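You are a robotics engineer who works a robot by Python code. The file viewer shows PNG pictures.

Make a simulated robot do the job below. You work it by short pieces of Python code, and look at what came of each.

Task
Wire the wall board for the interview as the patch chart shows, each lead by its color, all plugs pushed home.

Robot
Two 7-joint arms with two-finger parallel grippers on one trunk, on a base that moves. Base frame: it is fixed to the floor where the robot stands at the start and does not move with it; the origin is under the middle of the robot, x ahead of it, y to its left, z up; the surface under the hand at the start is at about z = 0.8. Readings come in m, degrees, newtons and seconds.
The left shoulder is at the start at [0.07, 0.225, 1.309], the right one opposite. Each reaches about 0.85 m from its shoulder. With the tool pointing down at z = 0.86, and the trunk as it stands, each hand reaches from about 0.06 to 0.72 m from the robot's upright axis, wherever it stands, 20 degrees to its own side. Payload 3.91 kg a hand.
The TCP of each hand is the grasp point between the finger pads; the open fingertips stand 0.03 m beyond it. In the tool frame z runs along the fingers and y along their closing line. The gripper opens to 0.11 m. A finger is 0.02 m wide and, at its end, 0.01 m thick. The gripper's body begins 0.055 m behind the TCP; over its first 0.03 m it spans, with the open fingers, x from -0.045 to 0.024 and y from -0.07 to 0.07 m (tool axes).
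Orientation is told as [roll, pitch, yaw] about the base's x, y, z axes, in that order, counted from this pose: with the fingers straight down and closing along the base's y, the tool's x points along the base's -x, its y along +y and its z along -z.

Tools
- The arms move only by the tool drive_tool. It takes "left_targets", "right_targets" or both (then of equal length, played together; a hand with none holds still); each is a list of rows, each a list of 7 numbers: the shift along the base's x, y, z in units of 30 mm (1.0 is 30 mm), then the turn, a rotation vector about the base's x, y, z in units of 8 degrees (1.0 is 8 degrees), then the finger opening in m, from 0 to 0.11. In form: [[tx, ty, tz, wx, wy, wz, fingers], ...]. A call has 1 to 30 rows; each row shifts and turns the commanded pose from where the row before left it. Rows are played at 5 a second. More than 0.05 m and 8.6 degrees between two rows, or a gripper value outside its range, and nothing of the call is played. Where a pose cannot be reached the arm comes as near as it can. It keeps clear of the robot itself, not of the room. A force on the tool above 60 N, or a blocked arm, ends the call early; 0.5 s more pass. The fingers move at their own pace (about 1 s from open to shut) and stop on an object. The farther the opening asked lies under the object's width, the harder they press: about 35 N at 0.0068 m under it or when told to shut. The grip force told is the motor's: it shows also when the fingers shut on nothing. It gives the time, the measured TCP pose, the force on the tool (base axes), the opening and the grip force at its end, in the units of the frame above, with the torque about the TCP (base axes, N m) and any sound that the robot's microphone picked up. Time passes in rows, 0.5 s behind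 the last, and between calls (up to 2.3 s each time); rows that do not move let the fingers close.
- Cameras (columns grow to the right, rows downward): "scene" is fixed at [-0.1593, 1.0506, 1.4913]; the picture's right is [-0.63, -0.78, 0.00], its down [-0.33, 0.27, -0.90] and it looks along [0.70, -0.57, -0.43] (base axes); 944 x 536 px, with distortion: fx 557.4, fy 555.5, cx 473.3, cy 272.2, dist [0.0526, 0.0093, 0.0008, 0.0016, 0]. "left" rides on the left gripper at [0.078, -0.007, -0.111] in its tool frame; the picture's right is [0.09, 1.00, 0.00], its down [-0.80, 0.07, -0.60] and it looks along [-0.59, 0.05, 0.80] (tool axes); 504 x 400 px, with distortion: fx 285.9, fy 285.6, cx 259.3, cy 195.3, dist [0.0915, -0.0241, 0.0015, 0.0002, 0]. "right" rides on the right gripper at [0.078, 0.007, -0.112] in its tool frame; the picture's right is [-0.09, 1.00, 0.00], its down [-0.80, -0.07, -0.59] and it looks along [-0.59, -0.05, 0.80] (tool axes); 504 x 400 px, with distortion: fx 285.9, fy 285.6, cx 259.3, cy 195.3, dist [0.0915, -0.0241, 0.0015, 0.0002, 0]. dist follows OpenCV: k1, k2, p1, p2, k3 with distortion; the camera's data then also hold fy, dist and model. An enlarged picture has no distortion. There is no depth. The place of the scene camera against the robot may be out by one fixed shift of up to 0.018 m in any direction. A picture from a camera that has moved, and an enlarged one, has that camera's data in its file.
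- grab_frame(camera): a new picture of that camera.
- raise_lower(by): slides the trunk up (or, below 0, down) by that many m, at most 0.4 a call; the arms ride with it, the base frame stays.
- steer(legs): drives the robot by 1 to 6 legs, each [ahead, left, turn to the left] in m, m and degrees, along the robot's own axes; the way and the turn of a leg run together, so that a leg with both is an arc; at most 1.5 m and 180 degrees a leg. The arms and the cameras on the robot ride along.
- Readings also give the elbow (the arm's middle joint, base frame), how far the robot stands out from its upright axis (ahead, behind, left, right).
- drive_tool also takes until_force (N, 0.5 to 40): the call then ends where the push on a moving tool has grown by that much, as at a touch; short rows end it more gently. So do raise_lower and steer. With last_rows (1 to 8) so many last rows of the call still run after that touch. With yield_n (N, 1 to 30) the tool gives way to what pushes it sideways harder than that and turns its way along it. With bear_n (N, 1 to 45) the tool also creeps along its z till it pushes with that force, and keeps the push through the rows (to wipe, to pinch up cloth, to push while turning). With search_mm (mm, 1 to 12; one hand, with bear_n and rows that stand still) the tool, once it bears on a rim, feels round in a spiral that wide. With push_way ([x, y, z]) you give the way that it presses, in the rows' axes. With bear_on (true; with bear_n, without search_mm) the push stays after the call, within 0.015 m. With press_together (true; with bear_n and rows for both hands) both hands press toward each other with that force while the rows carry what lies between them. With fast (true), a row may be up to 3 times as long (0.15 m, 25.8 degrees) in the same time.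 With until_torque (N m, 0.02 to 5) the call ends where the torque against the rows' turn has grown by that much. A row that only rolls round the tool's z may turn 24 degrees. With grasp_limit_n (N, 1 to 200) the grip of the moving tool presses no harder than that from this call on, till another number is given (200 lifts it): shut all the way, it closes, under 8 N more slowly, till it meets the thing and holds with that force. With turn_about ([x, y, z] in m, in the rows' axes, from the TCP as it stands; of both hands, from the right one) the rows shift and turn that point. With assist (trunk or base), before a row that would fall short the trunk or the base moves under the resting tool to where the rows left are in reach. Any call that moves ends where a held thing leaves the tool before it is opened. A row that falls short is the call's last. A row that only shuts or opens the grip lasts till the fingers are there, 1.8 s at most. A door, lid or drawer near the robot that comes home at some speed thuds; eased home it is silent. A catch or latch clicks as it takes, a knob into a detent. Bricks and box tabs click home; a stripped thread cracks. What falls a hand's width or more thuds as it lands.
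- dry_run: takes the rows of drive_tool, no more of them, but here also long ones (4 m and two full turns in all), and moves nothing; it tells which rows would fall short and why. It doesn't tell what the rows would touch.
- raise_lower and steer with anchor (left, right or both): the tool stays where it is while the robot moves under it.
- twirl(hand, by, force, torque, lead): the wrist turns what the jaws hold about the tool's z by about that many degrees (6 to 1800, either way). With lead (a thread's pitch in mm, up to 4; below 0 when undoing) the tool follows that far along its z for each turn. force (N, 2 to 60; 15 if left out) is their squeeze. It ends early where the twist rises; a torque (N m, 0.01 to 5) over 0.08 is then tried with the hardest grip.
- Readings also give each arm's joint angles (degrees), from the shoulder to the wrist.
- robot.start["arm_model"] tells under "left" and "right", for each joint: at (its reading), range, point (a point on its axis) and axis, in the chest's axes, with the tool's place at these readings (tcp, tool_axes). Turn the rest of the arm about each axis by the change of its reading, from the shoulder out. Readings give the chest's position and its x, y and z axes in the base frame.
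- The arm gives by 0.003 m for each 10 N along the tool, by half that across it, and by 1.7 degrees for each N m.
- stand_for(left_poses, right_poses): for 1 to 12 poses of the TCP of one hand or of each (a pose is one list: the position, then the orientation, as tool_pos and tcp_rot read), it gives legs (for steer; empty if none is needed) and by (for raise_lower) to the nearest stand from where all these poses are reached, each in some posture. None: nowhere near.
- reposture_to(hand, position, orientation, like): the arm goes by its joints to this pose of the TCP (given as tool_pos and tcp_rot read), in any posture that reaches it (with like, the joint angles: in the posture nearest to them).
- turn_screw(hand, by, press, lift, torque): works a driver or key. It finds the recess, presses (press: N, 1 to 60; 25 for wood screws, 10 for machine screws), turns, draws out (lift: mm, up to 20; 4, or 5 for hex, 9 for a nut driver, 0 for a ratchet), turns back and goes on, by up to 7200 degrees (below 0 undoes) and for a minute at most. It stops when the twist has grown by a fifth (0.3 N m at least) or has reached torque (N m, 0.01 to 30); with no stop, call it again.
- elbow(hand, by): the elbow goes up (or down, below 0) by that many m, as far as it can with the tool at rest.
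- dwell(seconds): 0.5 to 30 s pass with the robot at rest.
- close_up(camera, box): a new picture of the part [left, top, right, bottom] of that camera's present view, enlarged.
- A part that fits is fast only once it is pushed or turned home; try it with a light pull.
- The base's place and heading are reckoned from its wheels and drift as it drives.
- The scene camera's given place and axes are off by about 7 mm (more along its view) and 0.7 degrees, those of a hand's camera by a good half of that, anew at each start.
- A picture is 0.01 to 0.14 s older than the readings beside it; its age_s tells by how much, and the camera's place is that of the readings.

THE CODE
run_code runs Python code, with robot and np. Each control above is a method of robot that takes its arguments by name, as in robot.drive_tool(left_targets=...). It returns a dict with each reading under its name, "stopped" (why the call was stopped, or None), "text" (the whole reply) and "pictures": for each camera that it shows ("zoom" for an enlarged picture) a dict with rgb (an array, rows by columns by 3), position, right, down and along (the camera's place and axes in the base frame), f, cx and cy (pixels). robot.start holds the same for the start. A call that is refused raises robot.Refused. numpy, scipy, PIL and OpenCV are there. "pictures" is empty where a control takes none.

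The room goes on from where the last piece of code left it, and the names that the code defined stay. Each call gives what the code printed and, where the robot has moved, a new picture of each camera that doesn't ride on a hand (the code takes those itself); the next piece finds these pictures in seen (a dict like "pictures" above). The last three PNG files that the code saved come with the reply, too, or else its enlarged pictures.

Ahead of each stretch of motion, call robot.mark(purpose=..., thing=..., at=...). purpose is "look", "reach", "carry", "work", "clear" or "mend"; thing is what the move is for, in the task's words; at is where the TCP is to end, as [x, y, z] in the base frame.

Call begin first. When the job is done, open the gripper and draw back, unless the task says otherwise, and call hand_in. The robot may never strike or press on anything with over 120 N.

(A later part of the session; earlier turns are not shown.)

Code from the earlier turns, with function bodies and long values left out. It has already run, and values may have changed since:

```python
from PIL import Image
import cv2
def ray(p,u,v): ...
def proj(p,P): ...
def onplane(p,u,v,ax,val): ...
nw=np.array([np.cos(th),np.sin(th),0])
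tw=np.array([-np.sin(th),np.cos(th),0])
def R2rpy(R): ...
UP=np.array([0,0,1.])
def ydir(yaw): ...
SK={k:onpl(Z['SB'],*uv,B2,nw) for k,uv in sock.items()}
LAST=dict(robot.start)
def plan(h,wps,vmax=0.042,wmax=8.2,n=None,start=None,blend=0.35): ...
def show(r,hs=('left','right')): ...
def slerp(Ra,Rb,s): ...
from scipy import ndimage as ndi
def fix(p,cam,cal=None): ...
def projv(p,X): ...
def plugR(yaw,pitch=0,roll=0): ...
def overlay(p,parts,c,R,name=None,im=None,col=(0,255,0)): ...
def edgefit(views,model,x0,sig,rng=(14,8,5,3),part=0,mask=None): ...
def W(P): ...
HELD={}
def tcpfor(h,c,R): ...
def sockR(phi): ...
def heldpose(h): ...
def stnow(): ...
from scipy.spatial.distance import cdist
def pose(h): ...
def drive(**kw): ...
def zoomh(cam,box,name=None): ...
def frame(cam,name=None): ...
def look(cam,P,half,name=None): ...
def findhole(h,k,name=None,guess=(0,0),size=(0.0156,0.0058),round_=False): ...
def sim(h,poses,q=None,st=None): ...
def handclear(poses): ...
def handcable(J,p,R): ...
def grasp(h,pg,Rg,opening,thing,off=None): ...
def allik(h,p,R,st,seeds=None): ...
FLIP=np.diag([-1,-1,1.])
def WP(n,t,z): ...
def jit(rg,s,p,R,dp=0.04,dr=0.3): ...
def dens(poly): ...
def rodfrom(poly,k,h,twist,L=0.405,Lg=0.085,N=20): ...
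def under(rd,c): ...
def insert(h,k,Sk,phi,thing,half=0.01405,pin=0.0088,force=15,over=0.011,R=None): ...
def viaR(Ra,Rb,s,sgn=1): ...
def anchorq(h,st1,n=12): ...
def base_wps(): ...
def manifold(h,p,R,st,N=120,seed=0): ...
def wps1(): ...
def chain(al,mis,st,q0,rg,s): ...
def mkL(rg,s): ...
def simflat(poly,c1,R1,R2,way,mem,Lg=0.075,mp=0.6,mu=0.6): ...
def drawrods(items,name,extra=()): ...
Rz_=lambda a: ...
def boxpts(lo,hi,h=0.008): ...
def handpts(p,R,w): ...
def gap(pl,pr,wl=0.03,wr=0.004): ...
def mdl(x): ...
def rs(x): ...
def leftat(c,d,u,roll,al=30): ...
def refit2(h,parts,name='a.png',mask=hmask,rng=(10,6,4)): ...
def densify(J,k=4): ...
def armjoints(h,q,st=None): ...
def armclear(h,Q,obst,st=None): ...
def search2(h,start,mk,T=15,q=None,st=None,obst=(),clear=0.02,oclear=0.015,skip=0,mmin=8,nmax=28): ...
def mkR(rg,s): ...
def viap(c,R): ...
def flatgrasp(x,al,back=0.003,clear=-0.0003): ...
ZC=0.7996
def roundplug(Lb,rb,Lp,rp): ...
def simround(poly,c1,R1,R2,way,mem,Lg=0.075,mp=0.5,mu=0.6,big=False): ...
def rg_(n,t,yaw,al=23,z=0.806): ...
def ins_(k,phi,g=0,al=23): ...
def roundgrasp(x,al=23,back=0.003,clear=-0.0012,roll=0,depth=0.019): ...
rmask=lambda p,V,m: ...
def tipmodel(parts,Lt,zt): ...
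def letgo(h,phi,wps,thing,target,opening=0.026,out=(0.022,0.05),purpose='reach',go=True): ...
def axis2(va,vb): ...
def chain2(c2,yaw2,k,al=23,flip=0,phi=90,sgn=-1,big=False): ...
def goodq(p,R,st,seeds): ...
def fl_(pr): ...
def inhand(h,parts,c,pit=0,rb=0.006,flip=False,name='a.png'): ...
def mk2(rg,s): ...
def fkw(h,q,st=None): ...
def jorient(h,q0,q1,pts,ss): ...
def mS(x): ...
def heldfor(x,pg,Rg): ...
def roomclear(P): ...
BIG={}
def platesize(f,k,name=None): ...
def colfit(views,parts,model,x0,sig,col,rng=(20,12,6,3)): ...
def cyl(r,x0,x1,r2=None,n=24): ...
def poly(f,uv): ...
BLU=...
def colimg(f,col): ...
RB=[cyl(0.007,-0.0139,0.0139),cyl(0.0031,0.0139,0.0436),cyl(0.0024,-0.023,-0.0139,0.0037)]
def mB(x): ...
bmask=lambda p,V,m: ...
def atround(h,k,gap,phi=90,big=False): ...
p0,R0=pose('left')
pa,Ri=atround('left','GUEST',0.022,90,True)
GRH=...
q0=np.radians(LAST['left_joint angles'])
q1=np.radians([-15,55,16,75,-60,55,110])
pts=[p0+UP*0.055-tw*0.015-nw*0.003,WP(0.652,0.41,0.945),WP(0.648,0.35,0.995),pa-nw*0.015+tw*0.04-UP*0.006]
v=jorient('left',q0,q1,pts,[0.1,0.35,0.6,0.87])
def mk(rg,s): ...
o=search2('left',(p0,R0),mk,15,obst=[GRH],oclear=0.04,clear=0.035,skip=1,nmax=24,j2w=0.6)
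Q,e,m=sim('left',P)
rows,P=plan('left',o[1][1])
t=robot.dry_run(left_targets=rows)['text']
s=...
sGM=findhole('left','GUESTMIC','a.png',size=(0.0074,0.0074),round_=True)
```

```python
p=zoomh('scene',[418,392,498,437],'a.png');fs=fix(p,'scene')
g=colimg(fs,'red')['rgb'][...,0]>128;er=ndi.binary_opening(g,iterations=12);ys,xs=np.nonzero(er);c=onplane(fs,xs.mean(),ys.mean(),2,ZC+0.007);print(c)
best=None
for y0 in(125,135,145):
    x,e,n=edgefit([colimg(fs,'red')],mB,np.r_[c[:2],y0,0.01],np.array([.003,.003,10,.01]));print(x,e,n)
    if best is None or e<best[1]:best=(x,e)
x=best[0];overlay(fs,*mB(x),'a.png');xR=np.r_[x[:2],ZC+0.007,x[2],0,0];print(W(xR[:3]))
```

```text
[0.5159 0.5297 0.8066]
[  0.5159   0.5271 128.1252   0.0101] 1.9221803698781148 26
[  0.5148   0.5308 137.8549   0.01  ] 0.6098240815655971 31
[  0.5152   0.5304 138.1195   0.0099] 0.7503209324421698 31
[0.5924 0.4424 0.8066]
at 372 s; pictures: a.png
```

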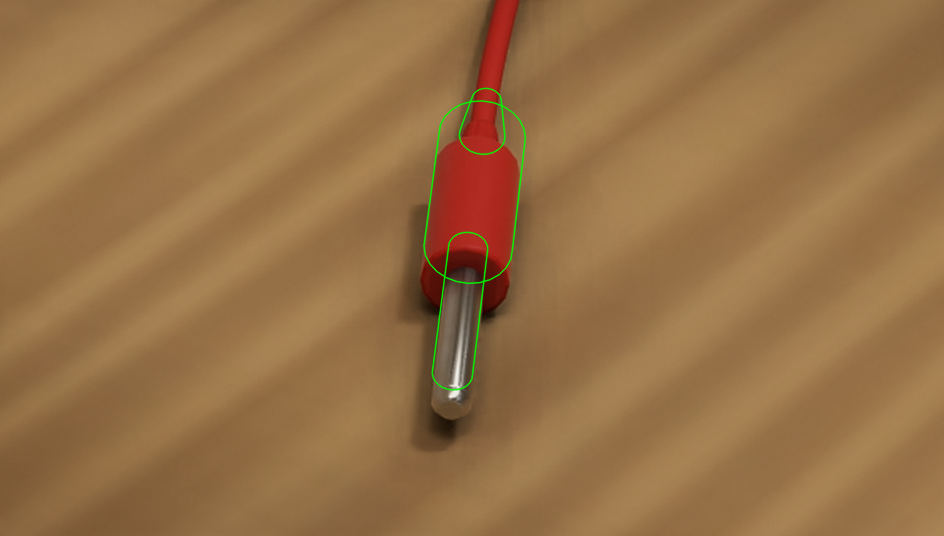

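```python
a=onplane(fs,465,283,2,ZC+0.007);b=onplane(fs,452,401,2,ZC+0.007);print(np.linalg.norm(a-b));yw=np.degrees(np.arctan2(*(b-a)[[1,0]]))
x,e,n=edgefit([fs],mB,np.r_[(a-ydir(yw)*0.0139)[:2],yw,0.01],np.array([.002,.002,2,.01]),rng=(6,4,3));print(x,e,n);overlay(fs,*mB(x),'a.png')
xR=np.r_[x[:2]+[-0.001,-0.0015],ZC+0.007,x[2],0,0];print(W(xR[:3]))
tail=xR[:3]-ydir(xR[3])*0.025
REH=np.array([SK['GUEST']-nw*0.04,WP(0.69,0.228,1.028),WP(0.672,0.245,0.99),WP(0.665,0.275,0.93),WP(0.655,0.32,0.86),WP(0.635,0.375,0.82),tail])
for al in(24,26,28):
    pg,Rg=roundgrasp(xR,al,back=0.0025,clear=0.0003);print(al,allik('left',pg,Rg@FLIP,stnow())[:4])
    H0=HELD['left'];HELD['left']=heldfor(xR,pg,Rg@FLIP)
    for phi in(30,45):
        ph,Rh=atround('left','GUESTMIC',-0.0297,phi,True);print('  ',phi,handclear([(ph,Rh)]),allik('left',ph,Rh,stnow())[:2])
    HELD['left']=H0
pz=zoomh('scene',[400,220,660,460]);fz=fix(pz,'scene');im=np.ascontiguousarray(pz['rgb']).copy();cv2.polylines(im,[np.round(projv(fz,REH)).astype(np.int32)],False,(0,255,0));Image.fromarray(im).save('b.png')
```

```text
0.027450374785360054
[  0.5081   0.5368 138.4952   0.0095] 0.5015352316057778 57
[0.5856 0.4481 0.8066]
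24 [(19, [-1, 25, 29, 76, -7, -96, -64]), (19, [-1, 25, 25, 76, 10, -96, -78]), (11, [57, 68, -92, 62, -73, -12, 48]), (6, [41, 67, -67, 60, -78, -22, 43])]
   30 {'counter': (0.434, 0), 'boxes': (0.028, 0), 'rail': (0.307, 0), 'wall': (0.024, 0)} [(33, [4, 113, 3, 107, -47, 30, -34]), (30, [4, 117, 0, 108, -43, 32, -32])]
   45 {'counter': (0.409, 0), 'boxes': (0.024, 0), 'rail': (0.283, 0), 'wall': (0.024, 0)} [(38, [20, 104, -14, 105, -42, 36, -34]), (21, [88, 91, -69, 103, -62, 29, -43])]
26 [(18, [-1, 26, 26, 75, -3, -96, -65]), (18, [-1, 26, 22, 75, 11, -96, -77]), (10, [58, 66, -94, 60, -74, -13, 49]), (5, [43, 65, -70, 58, -79, -23, 44])]
   30 {'counter': (0.433, 0), 'boxes': (0.031, 0), 'rail': (0.306, 0), 'wall': (0.029, 0)} [(34, [7, 112, 1, 109, -47, 28, -34]), (31, [7, 115, -2, 110, -42, 29, -32])]
   45 {'counter': (0.408, 0), 'boxes': (0.027, 0), 'rail': (0.283, 0), 'wall': (0.029, 0)} [(36, [26, 104, -20, 107, -42, 33, -33]), (24, [86, 93, -68, 105, -60, 27, -41])]
28 [(18, [-1, 28, 19, 74, 12, -97, -76]), (18, [-1, 27, 23, 74, 0, -97, -66]), (8, [59, 64, -97, 59, -75, -13, 50]), (3, [45, 64, -72, 56, -80, -24, 45])]
   30 {'counter': (0.432, 0), 'boxes': (0.034, 0), 'rail': (0.306, 0), 'wall': (0.035, 0)} [(33, [10, 110, -1, 111, -48, 25, -34]), (33, [10, 110, -1, 111, -48, 25, -34])]
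   45 {'counter': (0.407, 0), 'boxes': (0.03, 0), 'rail': (0.283, 0), 'wall': (0.035, 0)} [(27, [84, 94, -67, 107, -57, 26, -40]), (18, [-14, 84, 37, 106, -66, 22, -43])]
at 372 s; pictures: a.png, b.png
```

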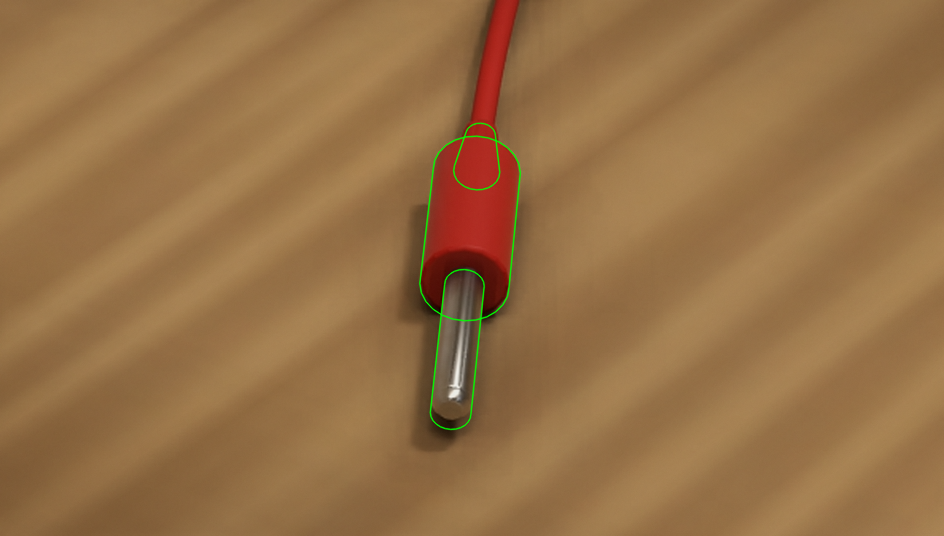

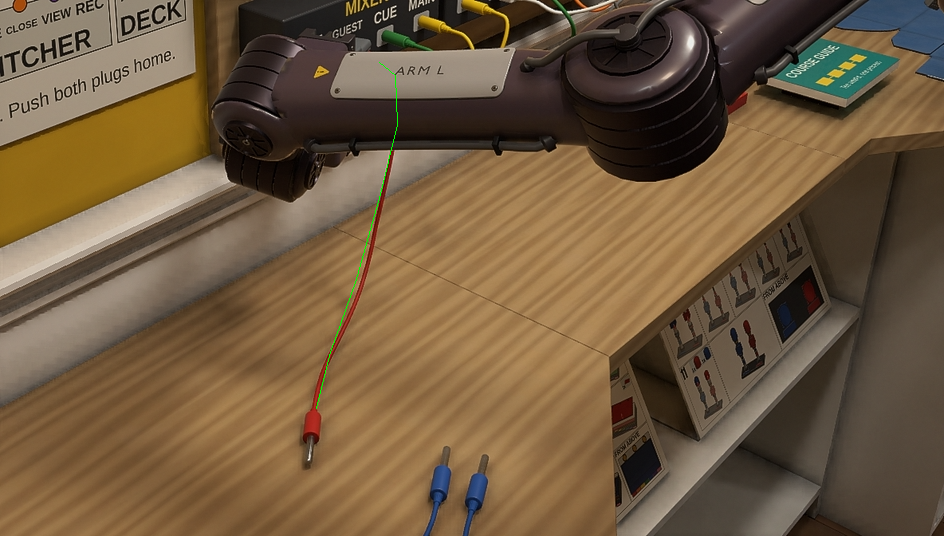

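```python
AL=27
pg,Rg=roundgrasp(xR,AL,back=0.0025,clear=0.0003);Rg=Rg@FLIP;d=ydir(xR[3]);pre=pg+UP*0.04+d*0.004
tp,tR=pose('left');st0=(tp-nw*0.022+tw*0.05,tR)
def mk(rg,s):
    a=jit(rg,s,WP(0.65,0.365,0.975),slerp(tR,Rg,0.35),0.02,0.3);b=jit(rg,s,pre+UP*0.04+tw*0.005,slerp(tR,Rg,0.8),0.012,0.2)
    return [(*a,0.03),(*b,0.03),(pre,Rg,0.03)]
o2=search2('left',st0,mk,25,obst=[REH[:-1],GRH],oclear=0.04,clear=0.033,nmax=24,j2w=1.0)
def fingcable(J,p,R): return round(float(cdist(densify(J),np.array([p+R[:,2]*z+R[:,1]*y for z in(0.03,0,-0.03) for y in(-.025,.025)])).min()),3)
rows,P=plan('left',[(*st0,0.03)]+o2[0][1]);Q,e,m=sim('left',P)
for q,mm,(p,R) in zip(Q,m,P):print(np.degrees(q).round().astype(int),int(mm),W(p).round(3),handcable(REH,p,R),fingcable(REH,p,R),armclear('left',[q],[REH]),handclear([(p,R)])['boxes'][0])
```

```text
452 tried; score n err margin room cable q
-10.0 18 0.0002 10.5 0.038 0.082 [  81.   68. -122.   69.  -74.   -5.   56.] j2max 84.0
-10.0 18 0.0003 12.7 0.038 0.081 [  86.   67. -129.   70.  -71.   -2.   57.] j2max 85.0
-10.2 18 0.0005 13.3 0.037 0.081 [  88.   66. -134.   70.  -70.   -0.   58.] j2max 84.0
[  7  63  -8  58 -65  68  99] 18 [0.716 0.268 1.035] [0.046 0.104 0.098] 0.032 (0.099, 0.063) 0.031
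[ 10  70 -20  54 -62  77  97] 22 [0.7   0.303 1.03 ] [0.08  0.139 0.134] 0.05 (0.133, 0.099) 0.067
[ 13  74 -31  55 -55  78  97] 29 [0.692 0.317 1.017] [0.095 0.153 0.148] 0.054 (0.146, 0.108) 0.077
[ 17  78 -40  57 -48  77  97] 36 [0.684 0.329 1.003] [0.109 0.165 0.162] 0.057 (0.157, 0.111) 0.086
[ 23  81 -52  59 -41  75  97] 39 [0.676 0.342 0.991] [0.121 0.174 0.172] 0.06 (0.166, 0.115) 0.094
[ 42  84 -76  60 -37  73  95] 42 [0.668 0.354 0.979] [0.13  0.184 0.176] 0.062 (0.173, 0.119) 0.1
[ 61  83 -94  58 -47  69  82] 36 [0.66  0.366 0.968] [0.136 0.184 0.181] 0.065 (0.179, 0.122) 0.106
[  70   81 -103   56  -56   64   72] 27 [0.652 0.377 0.958] [0.14  0.188 0.188] 0.07 (0.183, 0.124) 0.111
[  75   80 -107   55  -63   58   64] 21 [0.643 0.387 0.95 ] [0.137 0.194 0.19 ] 0.073 (0.185, 0.124) 0.115
[  79   79 -110   55  -67   51   58] 16 [0.635 0.397 0.942] [0.135 0.202 0.183] 0.08 (0.185, 0.117) 0.118
[  81   79 -112   57  -70   43   55] 14 [0.627 0.407 0.935] [0.133 0.207 0.176] 0.085 (0.182, 0.112) 0.123
[  83   79 -113   59  -71   35   53] 12 [0.619 0.417 0.928] [0.132 0.21  0.168] 0.083 (0.178, 0.109) 0.129
[  84   80 -114   62  -72   27   51] 12 [0.611 0.426 0.921] [0.132 0.21  0.159] 0.079 (0.172, 0.108) 0.136
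[  85   79 -115   64  -72   19   51] 11 [0.605 0.433 0.912] [0.129 0.207 0.148] 0.075 (0.161, 0.106) 0.136
[  85   78 -116   67  -73   12   51] 11 [0.6   0.437 0.903] [0.123 0.202 0.133] 0.07 (0.146, 0.096) 0.124
[  84   75 -118   68  -73    6   52] 11 [0.597 0.439 0.892] [0.116 0.192 0.117] 0.064 (0.127, 0.08) 0.098
[  83   72 -120   69  -73    0   54] 10 [0.595 0.439 0.881] [0.104 0.179 0.099] 0.058 (0.105, 0.059) 0.079
[  81   69 -121   69  -73   -3   55] 10 [0.593 0.44  0.874] [0.095 0.17  0.088] 0.054 (0.091, 0.044) 0.072
[  81   68 -122   69  -74   -5   56] 10 [0.593 0.44  0.871] [0.09  0.166 0.084] 0.053 (0.084, 0.038) 0.066
at 372 s; pictures: none, as the robot has not moved
```

```python
def mk(rg,s):
    a=jit(rg,s,WP(0.665,0.37,0.945),slerp(tR,Rg,0.33),0.02,0.3);b=jit(rg,s,pre+UP*0.025+tw*0.005+nw*0.01,slerp(tR,Rg,0.75),0.012,0.2)
    return [(*a,0.03),(*b,0.03),(pre,Rg,0.03)]
o3=search2('left',st0,mk,25,obst=[REH[:-1],GRH],oclear=0.04,clear=0.033,nmax=24,j2w=2.0)
rows,P=plan('left',[(*st0,0.03)]+o3[0][1]);Q,e,m=sim('left',P)
for q,mm,(p,R) in zip(Q,m,P):print(np.degrees(q).round().astype(int),int(mm),W(p).round(3),handcable(REH,p,R),fingcable(REH,p,R),armclear('left',[q],[REH]),min(v[0] for v in handclear([(p,R)]).values()))
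```

```text
469 tried; score n err margin room cable q
-6.7 18 0.0003 13.8 0.037 0.081 [  88.   66. -133.   70.  -70.   -1.   58.] j2max 81.0
-7.5 18 0.0002 9.6 0.038 0.081 [  90.   65. -137.   71.  -69.    1.   59.] j2max 79.0
-10.3 18 0.0003 11.4 0.037 0.082 [  89.   66. -136.   70.  -69.    0.   59.] j2max 82.0
[  7  63  -8  58 -65  68  99] 18 [0.716 0.268 1.035] [0.046 0.104 0.098] 0.032 (0.099, 0.063) 0.031
[ 11  70 -21  54 -62  77  98] 22 [0.7   0.303 1.028] [0.079 0.139 0.133] 0.05 (0.132, 0.098) 0.066
[ 16  74 -34  55 -54  77 100] 29 [0.693 0.316 1.011] [0.093 0.151 0.147] 0.051 (0.144, 0.104) 0.072
[ 24  78 -49  56 -46  76 103] 38 [0.687 0.328 0.994] [0.106 0.161 0.16 ] 0.053 (0.152, 0.105) 0.076
[ 39  81 -70  58 -39  74 105] 40 [0.68  0.339 0.977] [0.115 0.168 0.169] 0.053 (0.159, 0.106) 0.078
[ 58  80 -92  56 -43  71  98] 40 [0.673 0.352 0.962] [0.121 0.176 0.171] 0.052 (0.163, 0.106) 0.078
[  69   79 -104   54  -50   67   90] 34 [0.665 0.364 0.949] [0.124 0.18  0.174] 0.054 (0.167, 0.107) 0.079
[  75   77 -112   53  -55   62   82] 29 [0.657 0.377 0.937] [0.123 0.184 0.179] 0.055 (0.169, 0.108) 0.081
[  79   76 -117   53  -59   57   76] 25 [0.649 0.389 0.928] [0.12  0.187 0.176] 0.06 (0.171, 0.109) 0.084
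[  83   75 -120   53  -62   51   71] 22 [0.641 0.402 0.92 ] [0.118 0.191 0.171] 0.068 (0.172, 0.105) 0.087
[  85   75 -122   55  -64   44   67] 20 [0.632 0.415 0.913] [0.118 0.194 0.165] 0.069 (0.171, 0.103) 0.091
[  87   76 -124   57  -65   36   64] 19 [0.623 0.428 0.906] [0.118 0.195 0.159] 0.068 (0.169, 0.104) 0.096
[  88   76 -125   60  -65   28   61] 18 [0.615 0.439 0.899] [0.117 0.195 0.152] 0.066 (0.164, 0.105) 0.101
[  89   76 -127   63  -66   21   60] 18 [0.608 0.446 0.892] [0.116 0.192 0.142] 0.061 (0.155, 0.104) 0.105
[  90   75 -128   65  -67   14   59] 17 [0.603 0.449 0.886] [0.113 0.187 0.128] 0.056 (0.141, 0.097) 0.102
[  90   72 -130   67  -68    9   58] 16 [0.599 0.447 0.881] [0.108 0.182 0.112] 0.054 (0.123, 0.077) 0.097
[  89   69 -132   69  -69    4   58] 15 [0.596 0.443 0.876] [0.1   0.175 0.096] 0.053 (0.103, 0.054) 0.078
[  88   67 -133   70  -70    1   58] 14 [0.594 0.441 0.873] [0.093 0.169 0.087] 0.053 (0.09, 0.042) 0.071
[  88   66 -133   70  -70   -1   58] 13 [0.593 0.44  0.871] [0.09  0.166 0.084] 0.053 (0.084, 0.037) 0.066
at 372 s; pictures: none, as the robot has not moved
```

```python
r=letgo('left',90,o3[1][1],('red plug in mixer GUEST','second red plug'),pre,opening=0.03)
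print('target',pre,R2rpy(Rg))
fl=fix(look('left',xR[:3]+d*0.008,65),'left');frame('left','b.png')
x,e,n=edgefit([colimg(fl,'red')],mB,np.r_[xR[:2],xR[3],0.01],np.array([.004,.004,5,.01]),rng=(30,16,8,5,3));print(x,e,n);overlay(fl,*mB(x),'a.png')
```

```text
19 0.0002 10.0 every row is in reach {}
stopped: None t 376.4
left [0.5164, 0.5273, 0.8697] [0.1, 26.5, -41.7] F [-0.4, -0.4, -0.1] M [0.03, 0.03, 0.0] w 0.0296 0.0 q [80.6, 70.2, -119.9, 70.8, -73.8, -6.4, 55.4] el [0.3752, 0.4405, 1.2805]
  >> left joints allow a turn about the tool's z of: [230.0, -120.0]
target [0.5153 0.5281 0.871 ] [ -0.      27.     -41.5048]
[  0.5065   0.5344 138.6096   0.01  ] 0.5411920262240234 32
at 376 s; pictures: scene, b.png, a.png
```

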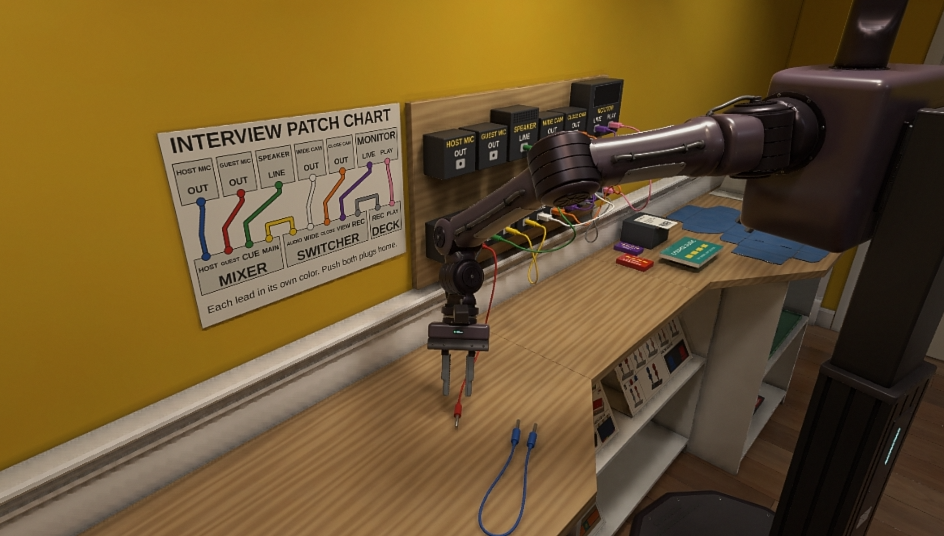

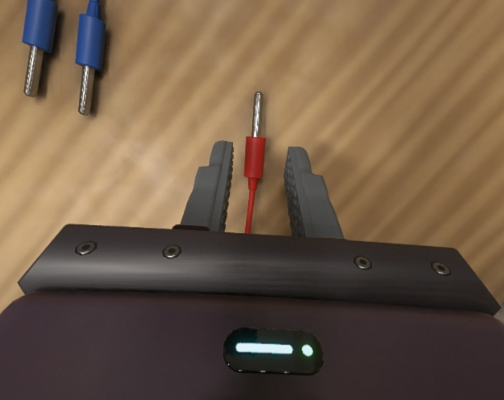

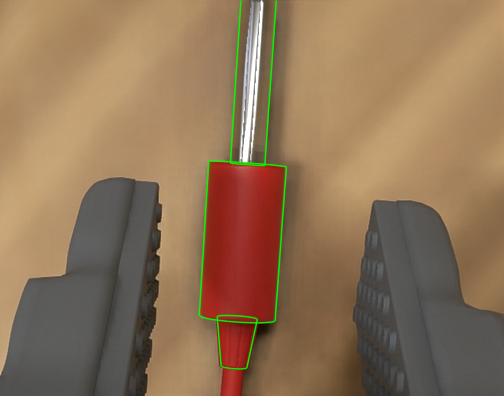

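```python
xR=np.r_[x[0],x[1],ZC+0.007,x[2],0,0]
pg,Rg=roundgrasp(xR,AL,back=0.0025,clear=0.0003);Rg=Rg@FLIP
r=grasp('left',pg,Rg,0.03,'second red plug')
fl,fs=inhand('left',RB,xR[:3],0,0.007,flip=True)
p0,R0=pose('left');phi=45
pa,Ri=atround('left','GUESTMIC',0.022,phi,True);ph,_=atround('left','GUESTMIC',-0.0297,phi,True);print(handclear([(ph,Ri)]))
def mk(rg,s):
    a=jit(rg,s,p0+UP*0.06-nw*0.005,slerp(R0,Ri,0.12),0.006,0.08);b=jit(rg,s,WP(0.60,0.32,1.07),slerp(R0,Ri,0.6),0.015,0.25);c=jit(rg,s,pa-nw*0.022+tw*0.012-UP*0.005,slerp(R0,Ri,0.96),0.004,0.04)
    return [(*a,0),(*b,0),(*c,0),(pa,Ri,0)]
o=search2('left',(p0,R0),mk,15,obst=[GRH],oclear=0.04,clear=0.04,skip=2,nmax=26,j2w=0.2)
rows,P=plan('left',o[0][1]);Q,e,m=sim('left',P)
for q,mm,(p,R) in zip(Q,m,P):print(np.degrees(q).round().astype(int),int(mm),W(p).round(3),W(R@HELD['left'][1][:,0]).round(2),armclear('left',[q],[GRH]),min(v[0] for v in handclear([(p,R)]).values()))
print(robot.dry_run(left_targets=rows)['text'])
```

```text
stopped: None t 378.4
left [0.5186, 0.5266, 0.8308] [-0.1, 27.2, -41.3] F [0.6, -0.2, 0.1] M [0.04, 0.04, 0.0] w 0.0125 34.4 q [73.9, 64.5, -120.0, 64.2, -69.0, -3.6, 56.5] el [0.396, 0.4309, 1.2577]
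  >> left joints allow a turn about the tool's z of: [230.0, -120.0]
target [0.5177 0.5245 0.831 ] [  0.      27.     -41.3904] est [0.5182 0.5249 0.8311]
in hand [-0.0005  0.0001] 0.03 28 low finger 0.0004
alpha 27.198011868200677 [0.0018 0.0001 0.0285]
{'counter': (0.408, 0), 'boxes': (0.028, 0), 'rail': (0.283, 0), 'wall': (0.032, 0)}
262 tried; score n err margin room cable q
-11.2 19 0.0002 12.2 0.047 0.154 [114. 103. -91. 117. -63.  26. -39.] j2max 111.0
-11.4 19 0.0003 12.2 0.047 0.141 [112. 103. -89. 117. -63.  26. -39.] j2max 112.0
-11.4 19 0.0001 12.2 0.047 0.14 [115. 103. -92. 117. -64.  26. -39.] j2max 113.0
[  76   67 -120   67  -69   -5   52] 15 [0.596 0.437 0.844] [-0.59  0.81 -0.03] (0.139, 0.038) 0.066
[  82   73 -120   74  -69   -8   44] 14 [0.599 0.44  0.869] [-0.47  0.88 -0.08] (0.158, 0.057) 0.076
[  87   79 -119   80  -69  -10   36] 14 [0.602 0.436 0.892] [-0.36  0.92 -0.14] (0.169, 0.079) 0.089
[  90   86 -118   87  -69  -12   29] 14 [0.605 0.427 0.913] [-0.24  0.95 -0.21] (0.177, 0.091) 0.098
[  93   91 -115   92  -69  -12   21] 14 [0.607 0.414 0.934] [-0.12  0.95 -0.28] (0.182, 0.108) 0.101
[  96   96 -113   97  -69  -11   14] 15 [0.61  0.402 0.954] [ 0.    0.94 -0.35] (0.186, 0.117) 0.098
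[  98  101 -111  100  -69   -8    7] 15 [0.613 0.39  0.974] [ 0.13  0.91 -0.4 ] (0.192, 0.123) 0.092
[  99  104 -108  102  -69   -4    0] 14 [0.615 0.378 0.994] [ 0.25  0.86 -0.45] (0.2, 0.13) 0.09
[ 101  106 -106  104  -69    1   -7] 14 [0.618 0.365 1.014] [ 0.37  0.79 -0.48] (0.208, 0.135) 0.091
[ 102  108 -104  105  -70    6  -13] 13 [0.621 0.353 1.035] [ 0.48  0.71 -0.51] (0.217, 0.133) 0.091
[ 104  109 -102  106  -71   11  -19] 13 [0.624 0.338 1.057] [ 0.59  0.62 -0.51] (0.224, 0.13) 0.093
[ 105  110 -100  107  -71   15  -24] 12 [0.627 0.321 1.081] [ 0.69  0.53 -0.48] (0.229, 0.127) 0.085
[107 111 -97 109 -72  18 -28] 12 [0.631 0.301 1.107] [ 0.79  0.44 -0.43] (0.234, 0.124) 0.082
[108 111 -95 112 -72  20 -31] 12 [0.635 0.278 1.134] [ 0.87  0.35 -0.36] (0.239, 0.12) 0.085
[110 110 -93 115 -71  22 -33] 13 [0.638 0.254 1.162] [ 0.93  0.26 -0.27] (0.233, 0.118) 0.071
[112 109 -91 118 -70  24 -35] 14 [0.642 0.23  1.19 ] [ 0.97  0.17 -0.18] (0.221, 0.117) 0.058
[114 107 -90 119 -69  25 -37] 15 [0.646 0.206 1.218] [ 0.99  0.07 -0.08] (0.211, 0.118) 0.061
[114 104 -90 118 -66  26 -39] 18 [0.661 0.191 1.23 ] [ 1.    0.02 -0.02] (0.2, 0.107) 0.054
[114 103 -91 117 -63  26 -39] 20 [0.672 0.186 1.232] [ 1. -0.  0.] (0.194, 0.097) 0.047
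every row is in reach
at 378 s; pictures: scene, a.png, b.png
```

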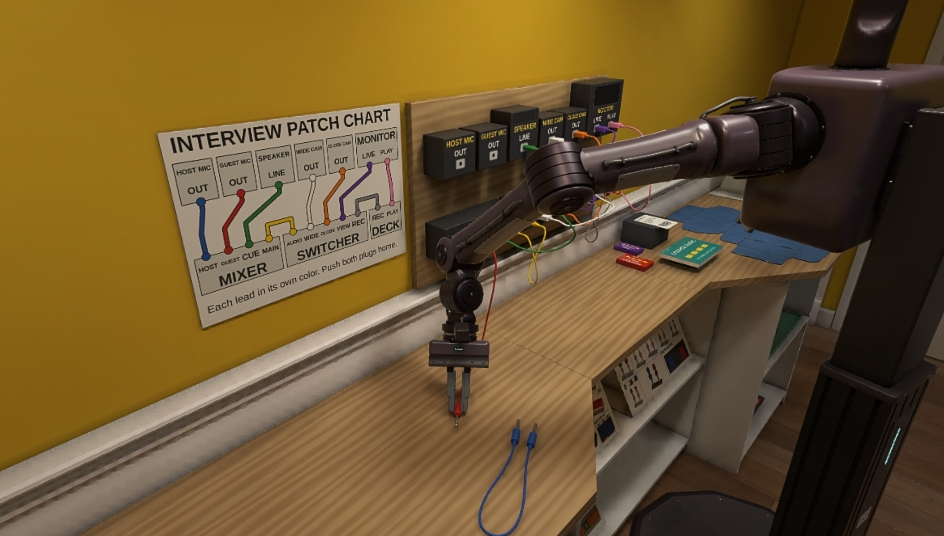

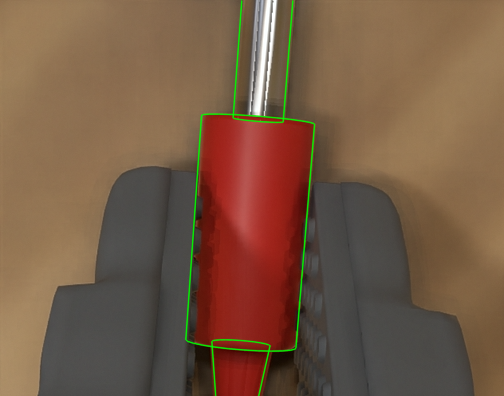

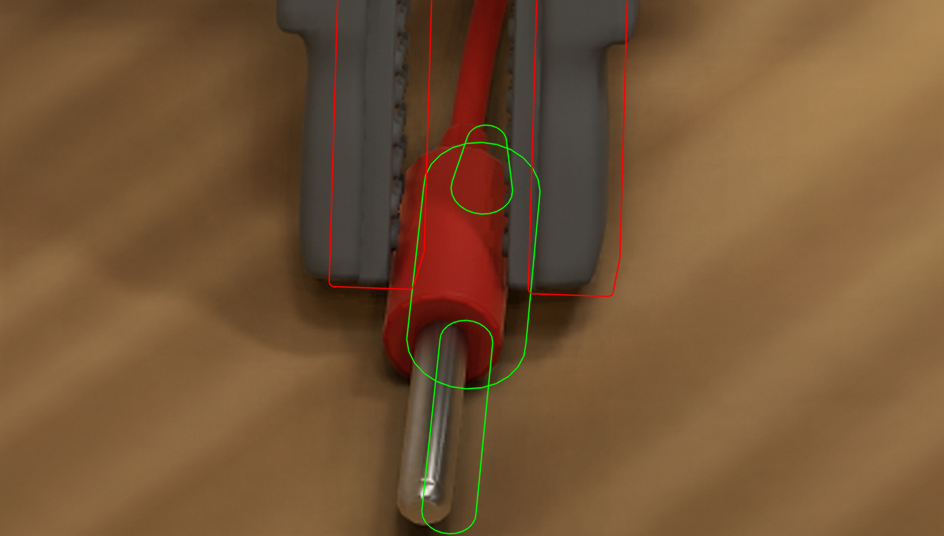

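```python
robot.mark(purpose='carry',thing='red plug to guest mic OUT',at=[float(a) for a in pa])
r=drive(left_targets=rows);show(r,('left',));print('target',pa,R2rpy(Ri))
refit2('left',RB,mask=bmask)
s=findhole('left','GUESTMIC','b.png',size=(0.0076,0.0076),round_=True)
try: platesize(s['f'],'GUESTMIC')
except Exception as e: print(e)
c,Rh=heldpose('left');print(W(c-s['mid']),W(Rh[:,0]))
pz=look('scene',(c+SK['GUESTMIC'])/2,26);fz=fix(pz,'scene');im=overlay(fz,RB,c,Rh);u,v=proj(fz,SK['GUESTMIC']);cv2.circle(im,(int(u),int(v)),3,(255,0,0));Image.fromarray(im).save('c.png')
```

```text
stopped: None t 382.7
left [0.6352, 0.2892, 1.2326] [48.6, 18.8, -150.6] F [0.3, -0.6, -0.7] M [0.01, -0.02, 0.02] w 0.0125 35.0 q [107.3, 103.3, -84.6, 117.5, -61.8, 26.6, -38.1] el [0.2162, 0.4691, 1.2937]
  >> left joints allow a turn about the tool's z of: [130.0, -210.0]
target [0.6338 0.2898 1.2319] [  48.3491   18.8563 -150.9022]
in hand [ 0.      0.     -0.0001  0.0038] 0.42 28 [0.0018 0.0001 0.0284]
kept [0.0018 0.0001 0.0284]
hole t,z mm -6.0 -4.3 score 0.98
plate 259.01 186.93 mid -5.39 -3.75 cam [-0.0609  0.1219  0.1111]
[-0.0646  0.0051  0.0052] [1.     0.0012 0.0014]
at 383 s; pictures: scene, a.png, b.png, c.png
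```

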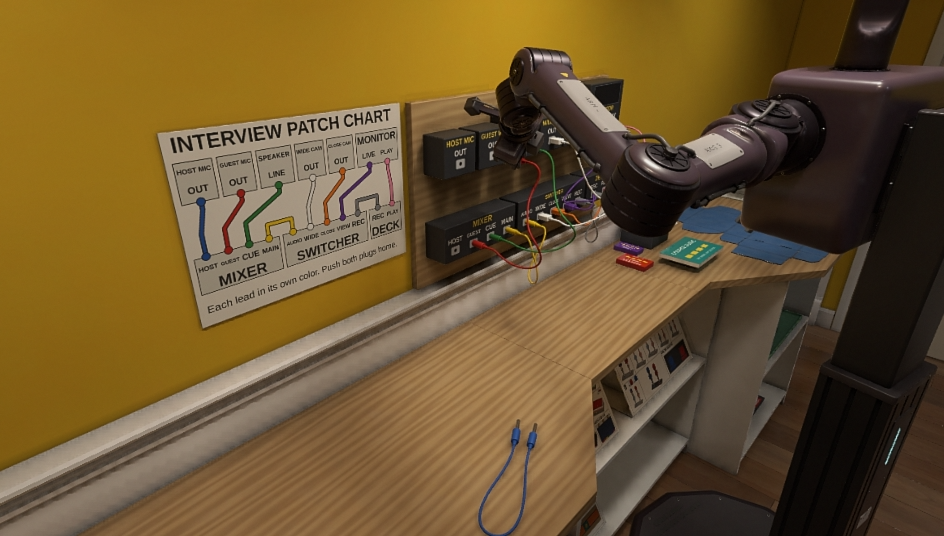

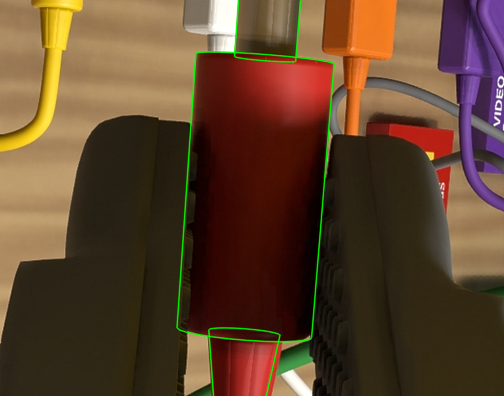

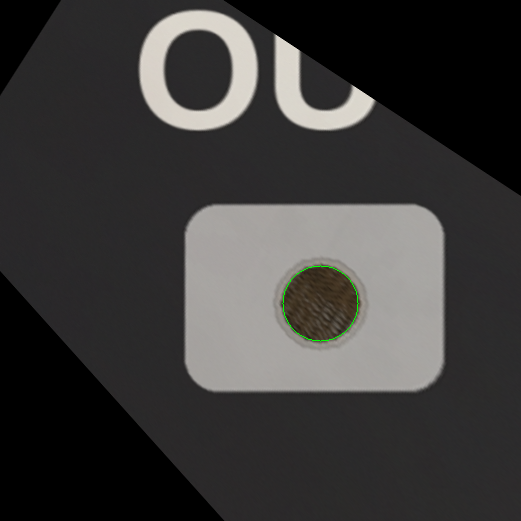

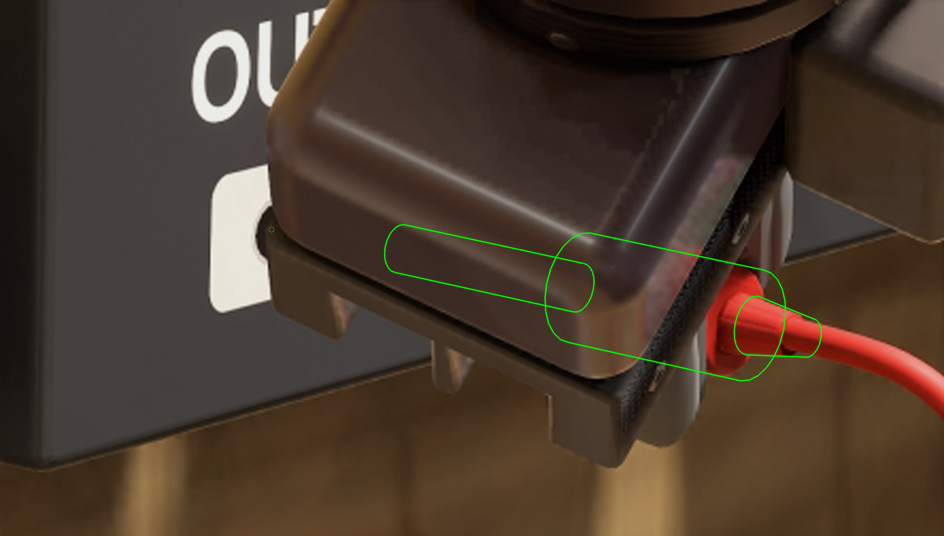

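```python
Sk=SK['GUESTMIC']-tw*0.0014-UP*0.0003-nw*0.0017
r=insert('left','GUESTMIC',Sk,45,'red plug into guest mic OUT',half=0.0139,pin=0.0297)
look('left',SK['GUESTMIC']-nw*0.015,60,'b.png');zoomh('scene',[420,130,620,300],'c.png')
```

```text
stopped: stopped in row 21 (left hand): the force on the tool changed by as much as was asked; the commanded pose now lies on the row's line, as far along as the tool got t 387.7
left [0.6834, 0.2973, 1.2333] [48.2, 18.3, -151.3] F [-7.8, -0.8, 0.9] M [-0.03, 0.05, -0.15] w 0.0125 34.7 q [104.0, 93.7, -84.5, 106.4, -61.2, 26.3, -40.9] el [0.2619, 0.4698, 1.3071]
  >> left joints allow a turn about the tool's z of: [130.0, -210.0] | heard: snap | stopped in row 21 (left hand): the force on the tool changed by as much as was asked; the commanded pose now lies on the row's line, as far along as the tool got
rel [-0.0139  0.0008  0.0009] home at -0.0139 F [-7.8281  0.4475  0.9   ]
at 388 s; pictures: scene, b.png, c.png
```

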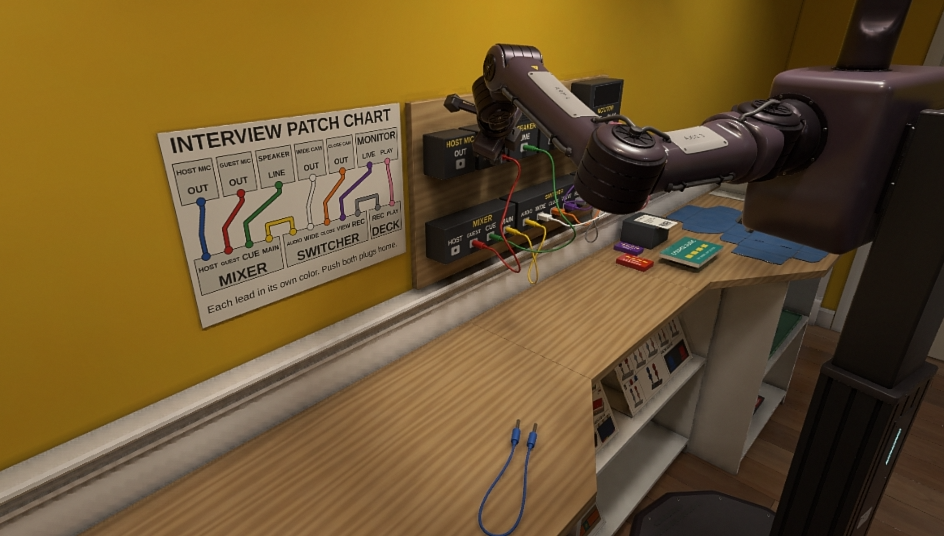

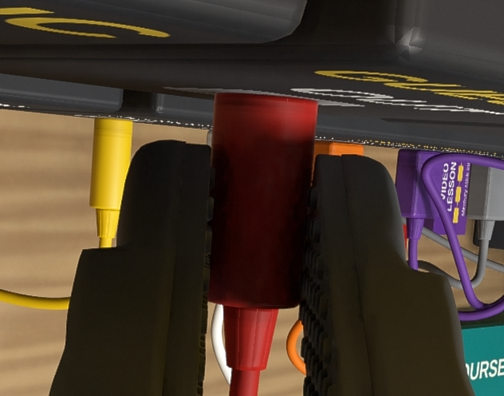

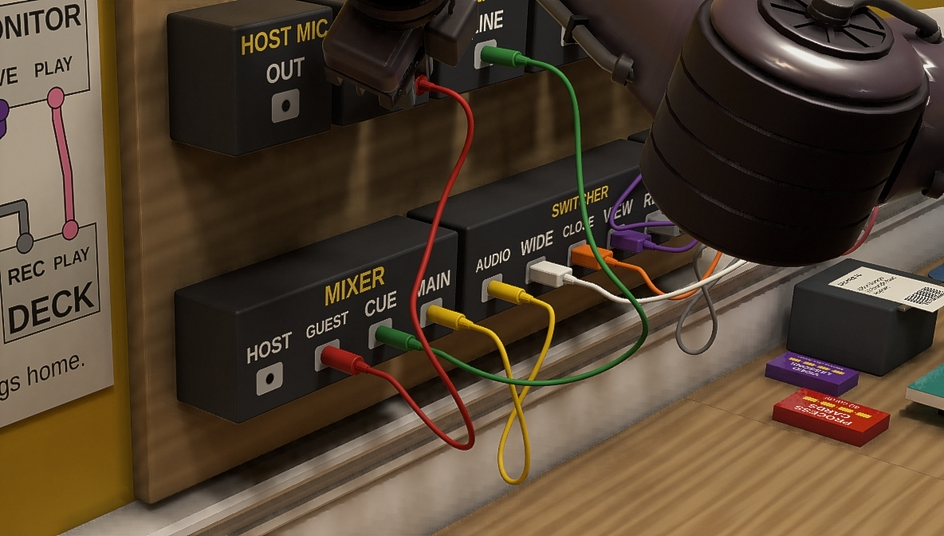

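```python
pl=frame('left');Image.fromarray(pl['rgb']).resize((1008,800),Image.BICUBIC).save('a.png')
pz=zoomh('scene',[420,130,620,300]);fz=fix(pz,'scene')
uvR=[(440,90),(466,106),(470,135),(452,185),(428,245),(413,305),(422,345),(450,385),(470,425),(462,446),(435,430),(400,390),(372,370)]
for uv in uvR:
    o_,d_=ray(fz,*uv);ow,dw=W(o_),W(d_)
    print(uv,[tuple((ow+dw*(t-ow[1])/dw[1]).round(3)[[0,2]].tolist()) for t in(0.17,0.22,0.27,0.32)])
```

```text
(440, 90) [(0.707, 1.215), (0.668, 1.23), (0.629, 1.246), (0.59, 1.261)]
(466, 106) [(0.686, 1.208), (0.648, 1.224), (0.61, 1.24), (0.572, 1.256)]
(470, 135) [(0.681, 1.19), (0.644, 1.207), (0.606, 1.224), (0.568, 1.241)]
(452, 185) [(0.694, 1.155), (0.656, 1.173), (0.617, 1.192), (0.579, 1.211)]
(428, 245) [(0.712, 1.109), (0.673, 1.13), (0.633, 1.152), (0.594, 1.173)]
(413, 305) [(0.723, 1.063), (0.683, 1.087), (0.643, 1.111), (0.603, 1.135)]
(422, 345) [(0.714, 1.036), (0.674, 1.062), (0.635, 1.087), (0.595, 1.112)]
(450, 385) [(0.688, 1.014), (0.65, 1.04), (0.612, 1.067), (0.574, 1.094)]
(470, 425) [(0.669, 0.989), (0.632, 1.018), (0.595, 1.046), (0.558, 1.074)]
(462, 446) [(0.675, 0.972), (0.638, 1.001), (0.6, 1.03), (0.563, 1.059)]
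(435, 430) [(0.699, 0.976), (0.661, 1.005), (0.622, 1.034), (0.583, 1.063)]
(400, 390) [(0.732, 0.997), (0.691, 1.025), (0.651, 1.052), (0.61, 1.08)]
(372, 370) [(0.758, 1.005), (0.716, 1.032), (0.674, 1.059), (0.632, 1.086)]
at 388 s; pictures: a.png
```

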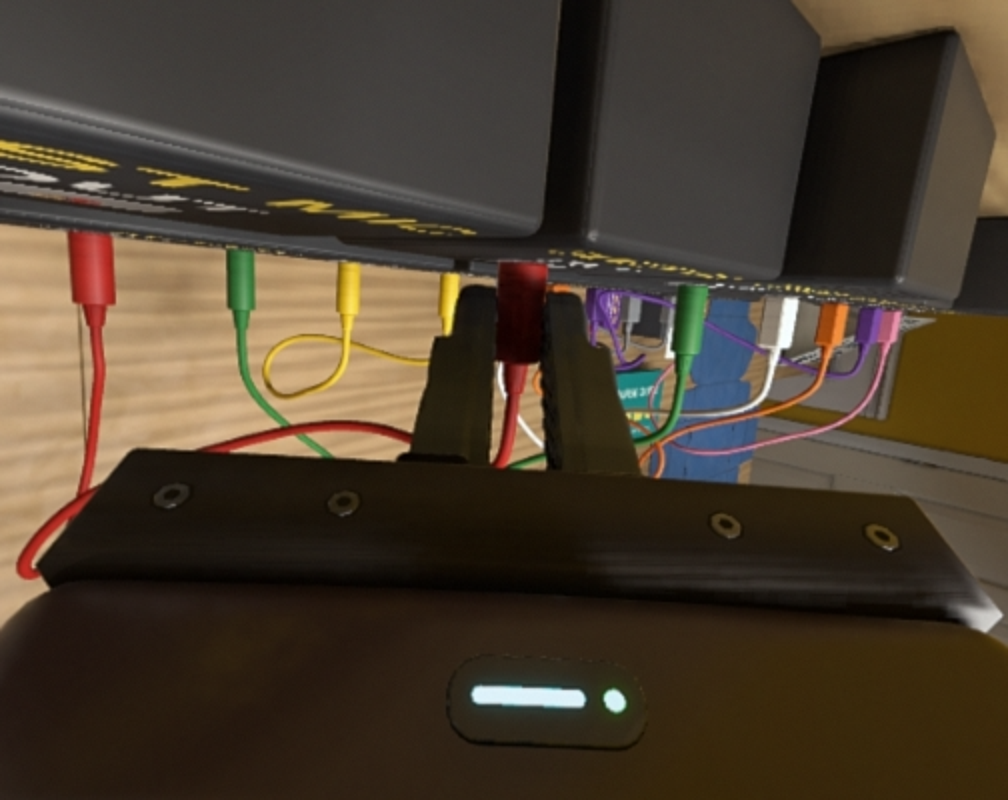

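```python
fL=fix(pl,'left')
def match(fz,uv,fL,curve,tr=(0.12,0.33)):
    o_,d_=ray(fz,*uv);ow,dw=W(o_),W(d_);ts=np.linspace(*tr,200);X=o_+d_*((ts-ow[1])/dw[1])[:,None]
    U=np.array([proj(fL,x) for x in X]);D=cdist(U,densify(np.array(curve,float)/2,20)).min(1);return X[D.argmin()],D.min()
up=[(500,465),(470,455),(410,437),(350,425),(280,435),(205,450),(130,475),(70,505),(22,560),(30,578)];lo_=[(97,320),(98,390),(85,490),(60,550),(30,578)]
REH=[SK['GUESTMIC']-nw*0.04,WP(0.686,0.17,1.208)]
for i,uv in enumerate(uvR[2:]):
    X,e=match(fz,uv,fL,up if i<7 else lo_);print(uv,W(X).round(3),round(e,1));REH.append(X)
REH=np.array(REH)
items=[]
for nm,oth,pl_ in(('blueA','blueB',BLU),('blueB','blueA',BLU[::-1])):
    c1=np.r_[BIG[nm][:2],ZC+0.007];R1=plugR(BIG[nm][2]);R2=plugR(BIG[oth][2])
    pl_=pl_.copy();pl_[0]=c1-R1[:,0]*0.023;pl_[-1]=np.r_[BIG[oth][:2],ZC+0.007]-R2[:,0]*0.023
    ce=SK['HOST']-nw*0.066;Re=sockR(90)
    way=[(c1+UP*0.06+nw*0.01,slerp(R1,Re,0.12)),((c1+ce)/2+UP*0.06,slerp(R1,Re,0.6)),(ce,Re),(SK['HOST']-nw*0.014,Re)]
    for mem in(0.0,0.3):
        rd=simround(pl_,c1,R1,R2,way,mem,big=True);c,R=rd.plug();print(nm,mem,W(c).round(3),np.degrees(np.arctan2(R[1,0],R[0,0])).round(),np.degrees(np.arcsin(R[2,0])).round())
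```

```text
(470, 135) [0.687 0.162 1.188] 1.0
(452, 185) [0.69  0.175 1.156] 0.7
(428, 245) [0.682 0.208 1.125] 0.8
(413, 305) [0.663 0.245 1.099] 0.4
(422, 345) [0.655 0.245 1.074] 3.2
(450, 385) [0.625 0.253 1.058] 0.1
(470, 425) [0.611 0.249 1.034] 0.3
(462, 446) [0.634 0.224 1.003] 0.8
(435, 430) [0.659 0.222 1.006] 0.9
(400, 390) [0.689 0.223 1.026] 0.6
(372, 370) [0.712 0.226 1.035] 0.7
blueA 0.0 [0.447 0.444 0.807] 161.0 -0.0
blueA 0.3 [0.451 0.448 0.807] 149.0 0.0
blueB 0.0 [0.416 0.429 0.807] 161.0 -3.0
blueB 0.3 [0.418 0.427 0.808] 161.0 -4.0
at 388 s; pictures: none, as the robot has not moved
```

```python
ff=fix(frame('scene'),'scene')
for uv in[(591,378),(596,470),(555,536)]:print(W(onplane(ff,*uv,2,ZC)).round(3))
for nm in('blueA','blueB'):
    x=np.r_[BIG[nm][:2],ZC+0.007,BIG[nm][2],0,0];pg,Rg=roundgrasp(x,23,back=0.0025,clear=0.0002);print(nm,W(x[:3]),allik('left',pg,Rg,stnow())[:4])
for az in(150,165):
    x=np.r_[WP(0.46,0.43,ZC+0.007),az,0,0]
    for al in(20,27):
        pg,Rg=roundgrasp(x,al,back=0.0025,clear=0.0002);print(az,al,'flip',allik('left',pg,Rg@FLIP,stnow())[:4]);print('   std',allik('left',pg,Rg,stnow())[:4])
```

```text
[0.464 0.179 0.8  ]
[0.325 0.396 0.8  ]
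[0.303 0.547 0.8  ]
blueA [0.4361 0.4187 0.8066] [(45, [9, 102, -91, 90, 7, 29, 42]), (44, [-17, 102, -72, 90, 16, 28, 48]), (9, [-53, 44, 46, 80, -74, 0, -10]), (9, [-53, 44, 46, 80, -74, 0, -10])]
blueB [0.4632 0.4294 0.8066] [(46, [11, 100, -89, 87, 5, 30, 47]), (45, [-16, 101, -69, 87, 14, 29, 53]), (11, [-50, 48, 44, 77, -72, 1, -6]), (11, [-50, 48, 43, 77, -72, 1, -6])]
150 20 flip [(21, [30, 88, -76, 91, -63, -11, 67]), (19, [-11, 86, -32, 91, -65, -13, 65]), (19, [-11, 86, -33, 91, -65, -13, 65]), (16, [-17, 9, 46, 97, -9, -98, -63])]
   std [(22, [62, 0, 110, 91, 62, -10, -26]), (21, [62, 0, 109, 91, 62, -11, -25]), (21, [48, 88, -94, 91, -62, -10, -113]), (19, [-11, 86, -32, 91, -65, -13, -115])]
150 27 flip [(13, [-20, 15, 35, 95, 1, -101, -62]), (13, [-21, 17, 31, 95, 14, -101, -71]), (11, [40, 82, -83, 86, -72, -14, 69]), (8, [15, 81, -54, 85, -76, -18, 67])]
   std [(20, [61, -3, 107, 89, 60, -4, -20]), (19, [60, -3, 106, 89, 61, -4, -19]), (14, [56, 82, -102, 87, -70, -12, -109]), (13, [-20, 15, 35, 95, 1, -101, 118])]
165 20 flip [(18, [32, 86, -76, 86, -65, -5, 78]), (16, [-2, 85, -39, 85, -68, -7, 76]), (15, [-3, 85, -38, 85, -68, -7, 76]), (12, [-14, 11, 44, 94, 4, -102, -60])]
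   std [(19, [46, 87, -91, 86, -64, -4, -102]), (16, [-1, 85, -41, 86, -68, -7, -104]), (12, [-14, 11, 44, 94, 6, -102, 119]), (2, [-64, 110, -2, 91, -43, 10, -87])]
165 27 flip [(10, [44, 80, -86, 80, -74, -6, 78]), (9, [-15, 17, 36, 90, 8, -106, -58]), (8, [-16, 18, 33, 90, 18, -106, -64]), (6, [23, 79, -62, 79, -78, -10, 76])]
   std [(11, [53, 80, -97, 80, -72, -4, -101]), (9, [-16, 17, 35, 90, 12, -106, 120]), (7, [28, 80, -67, 79, -77, -9, -103])]
at 388 s; pictures: none, as the robot has not moved
```

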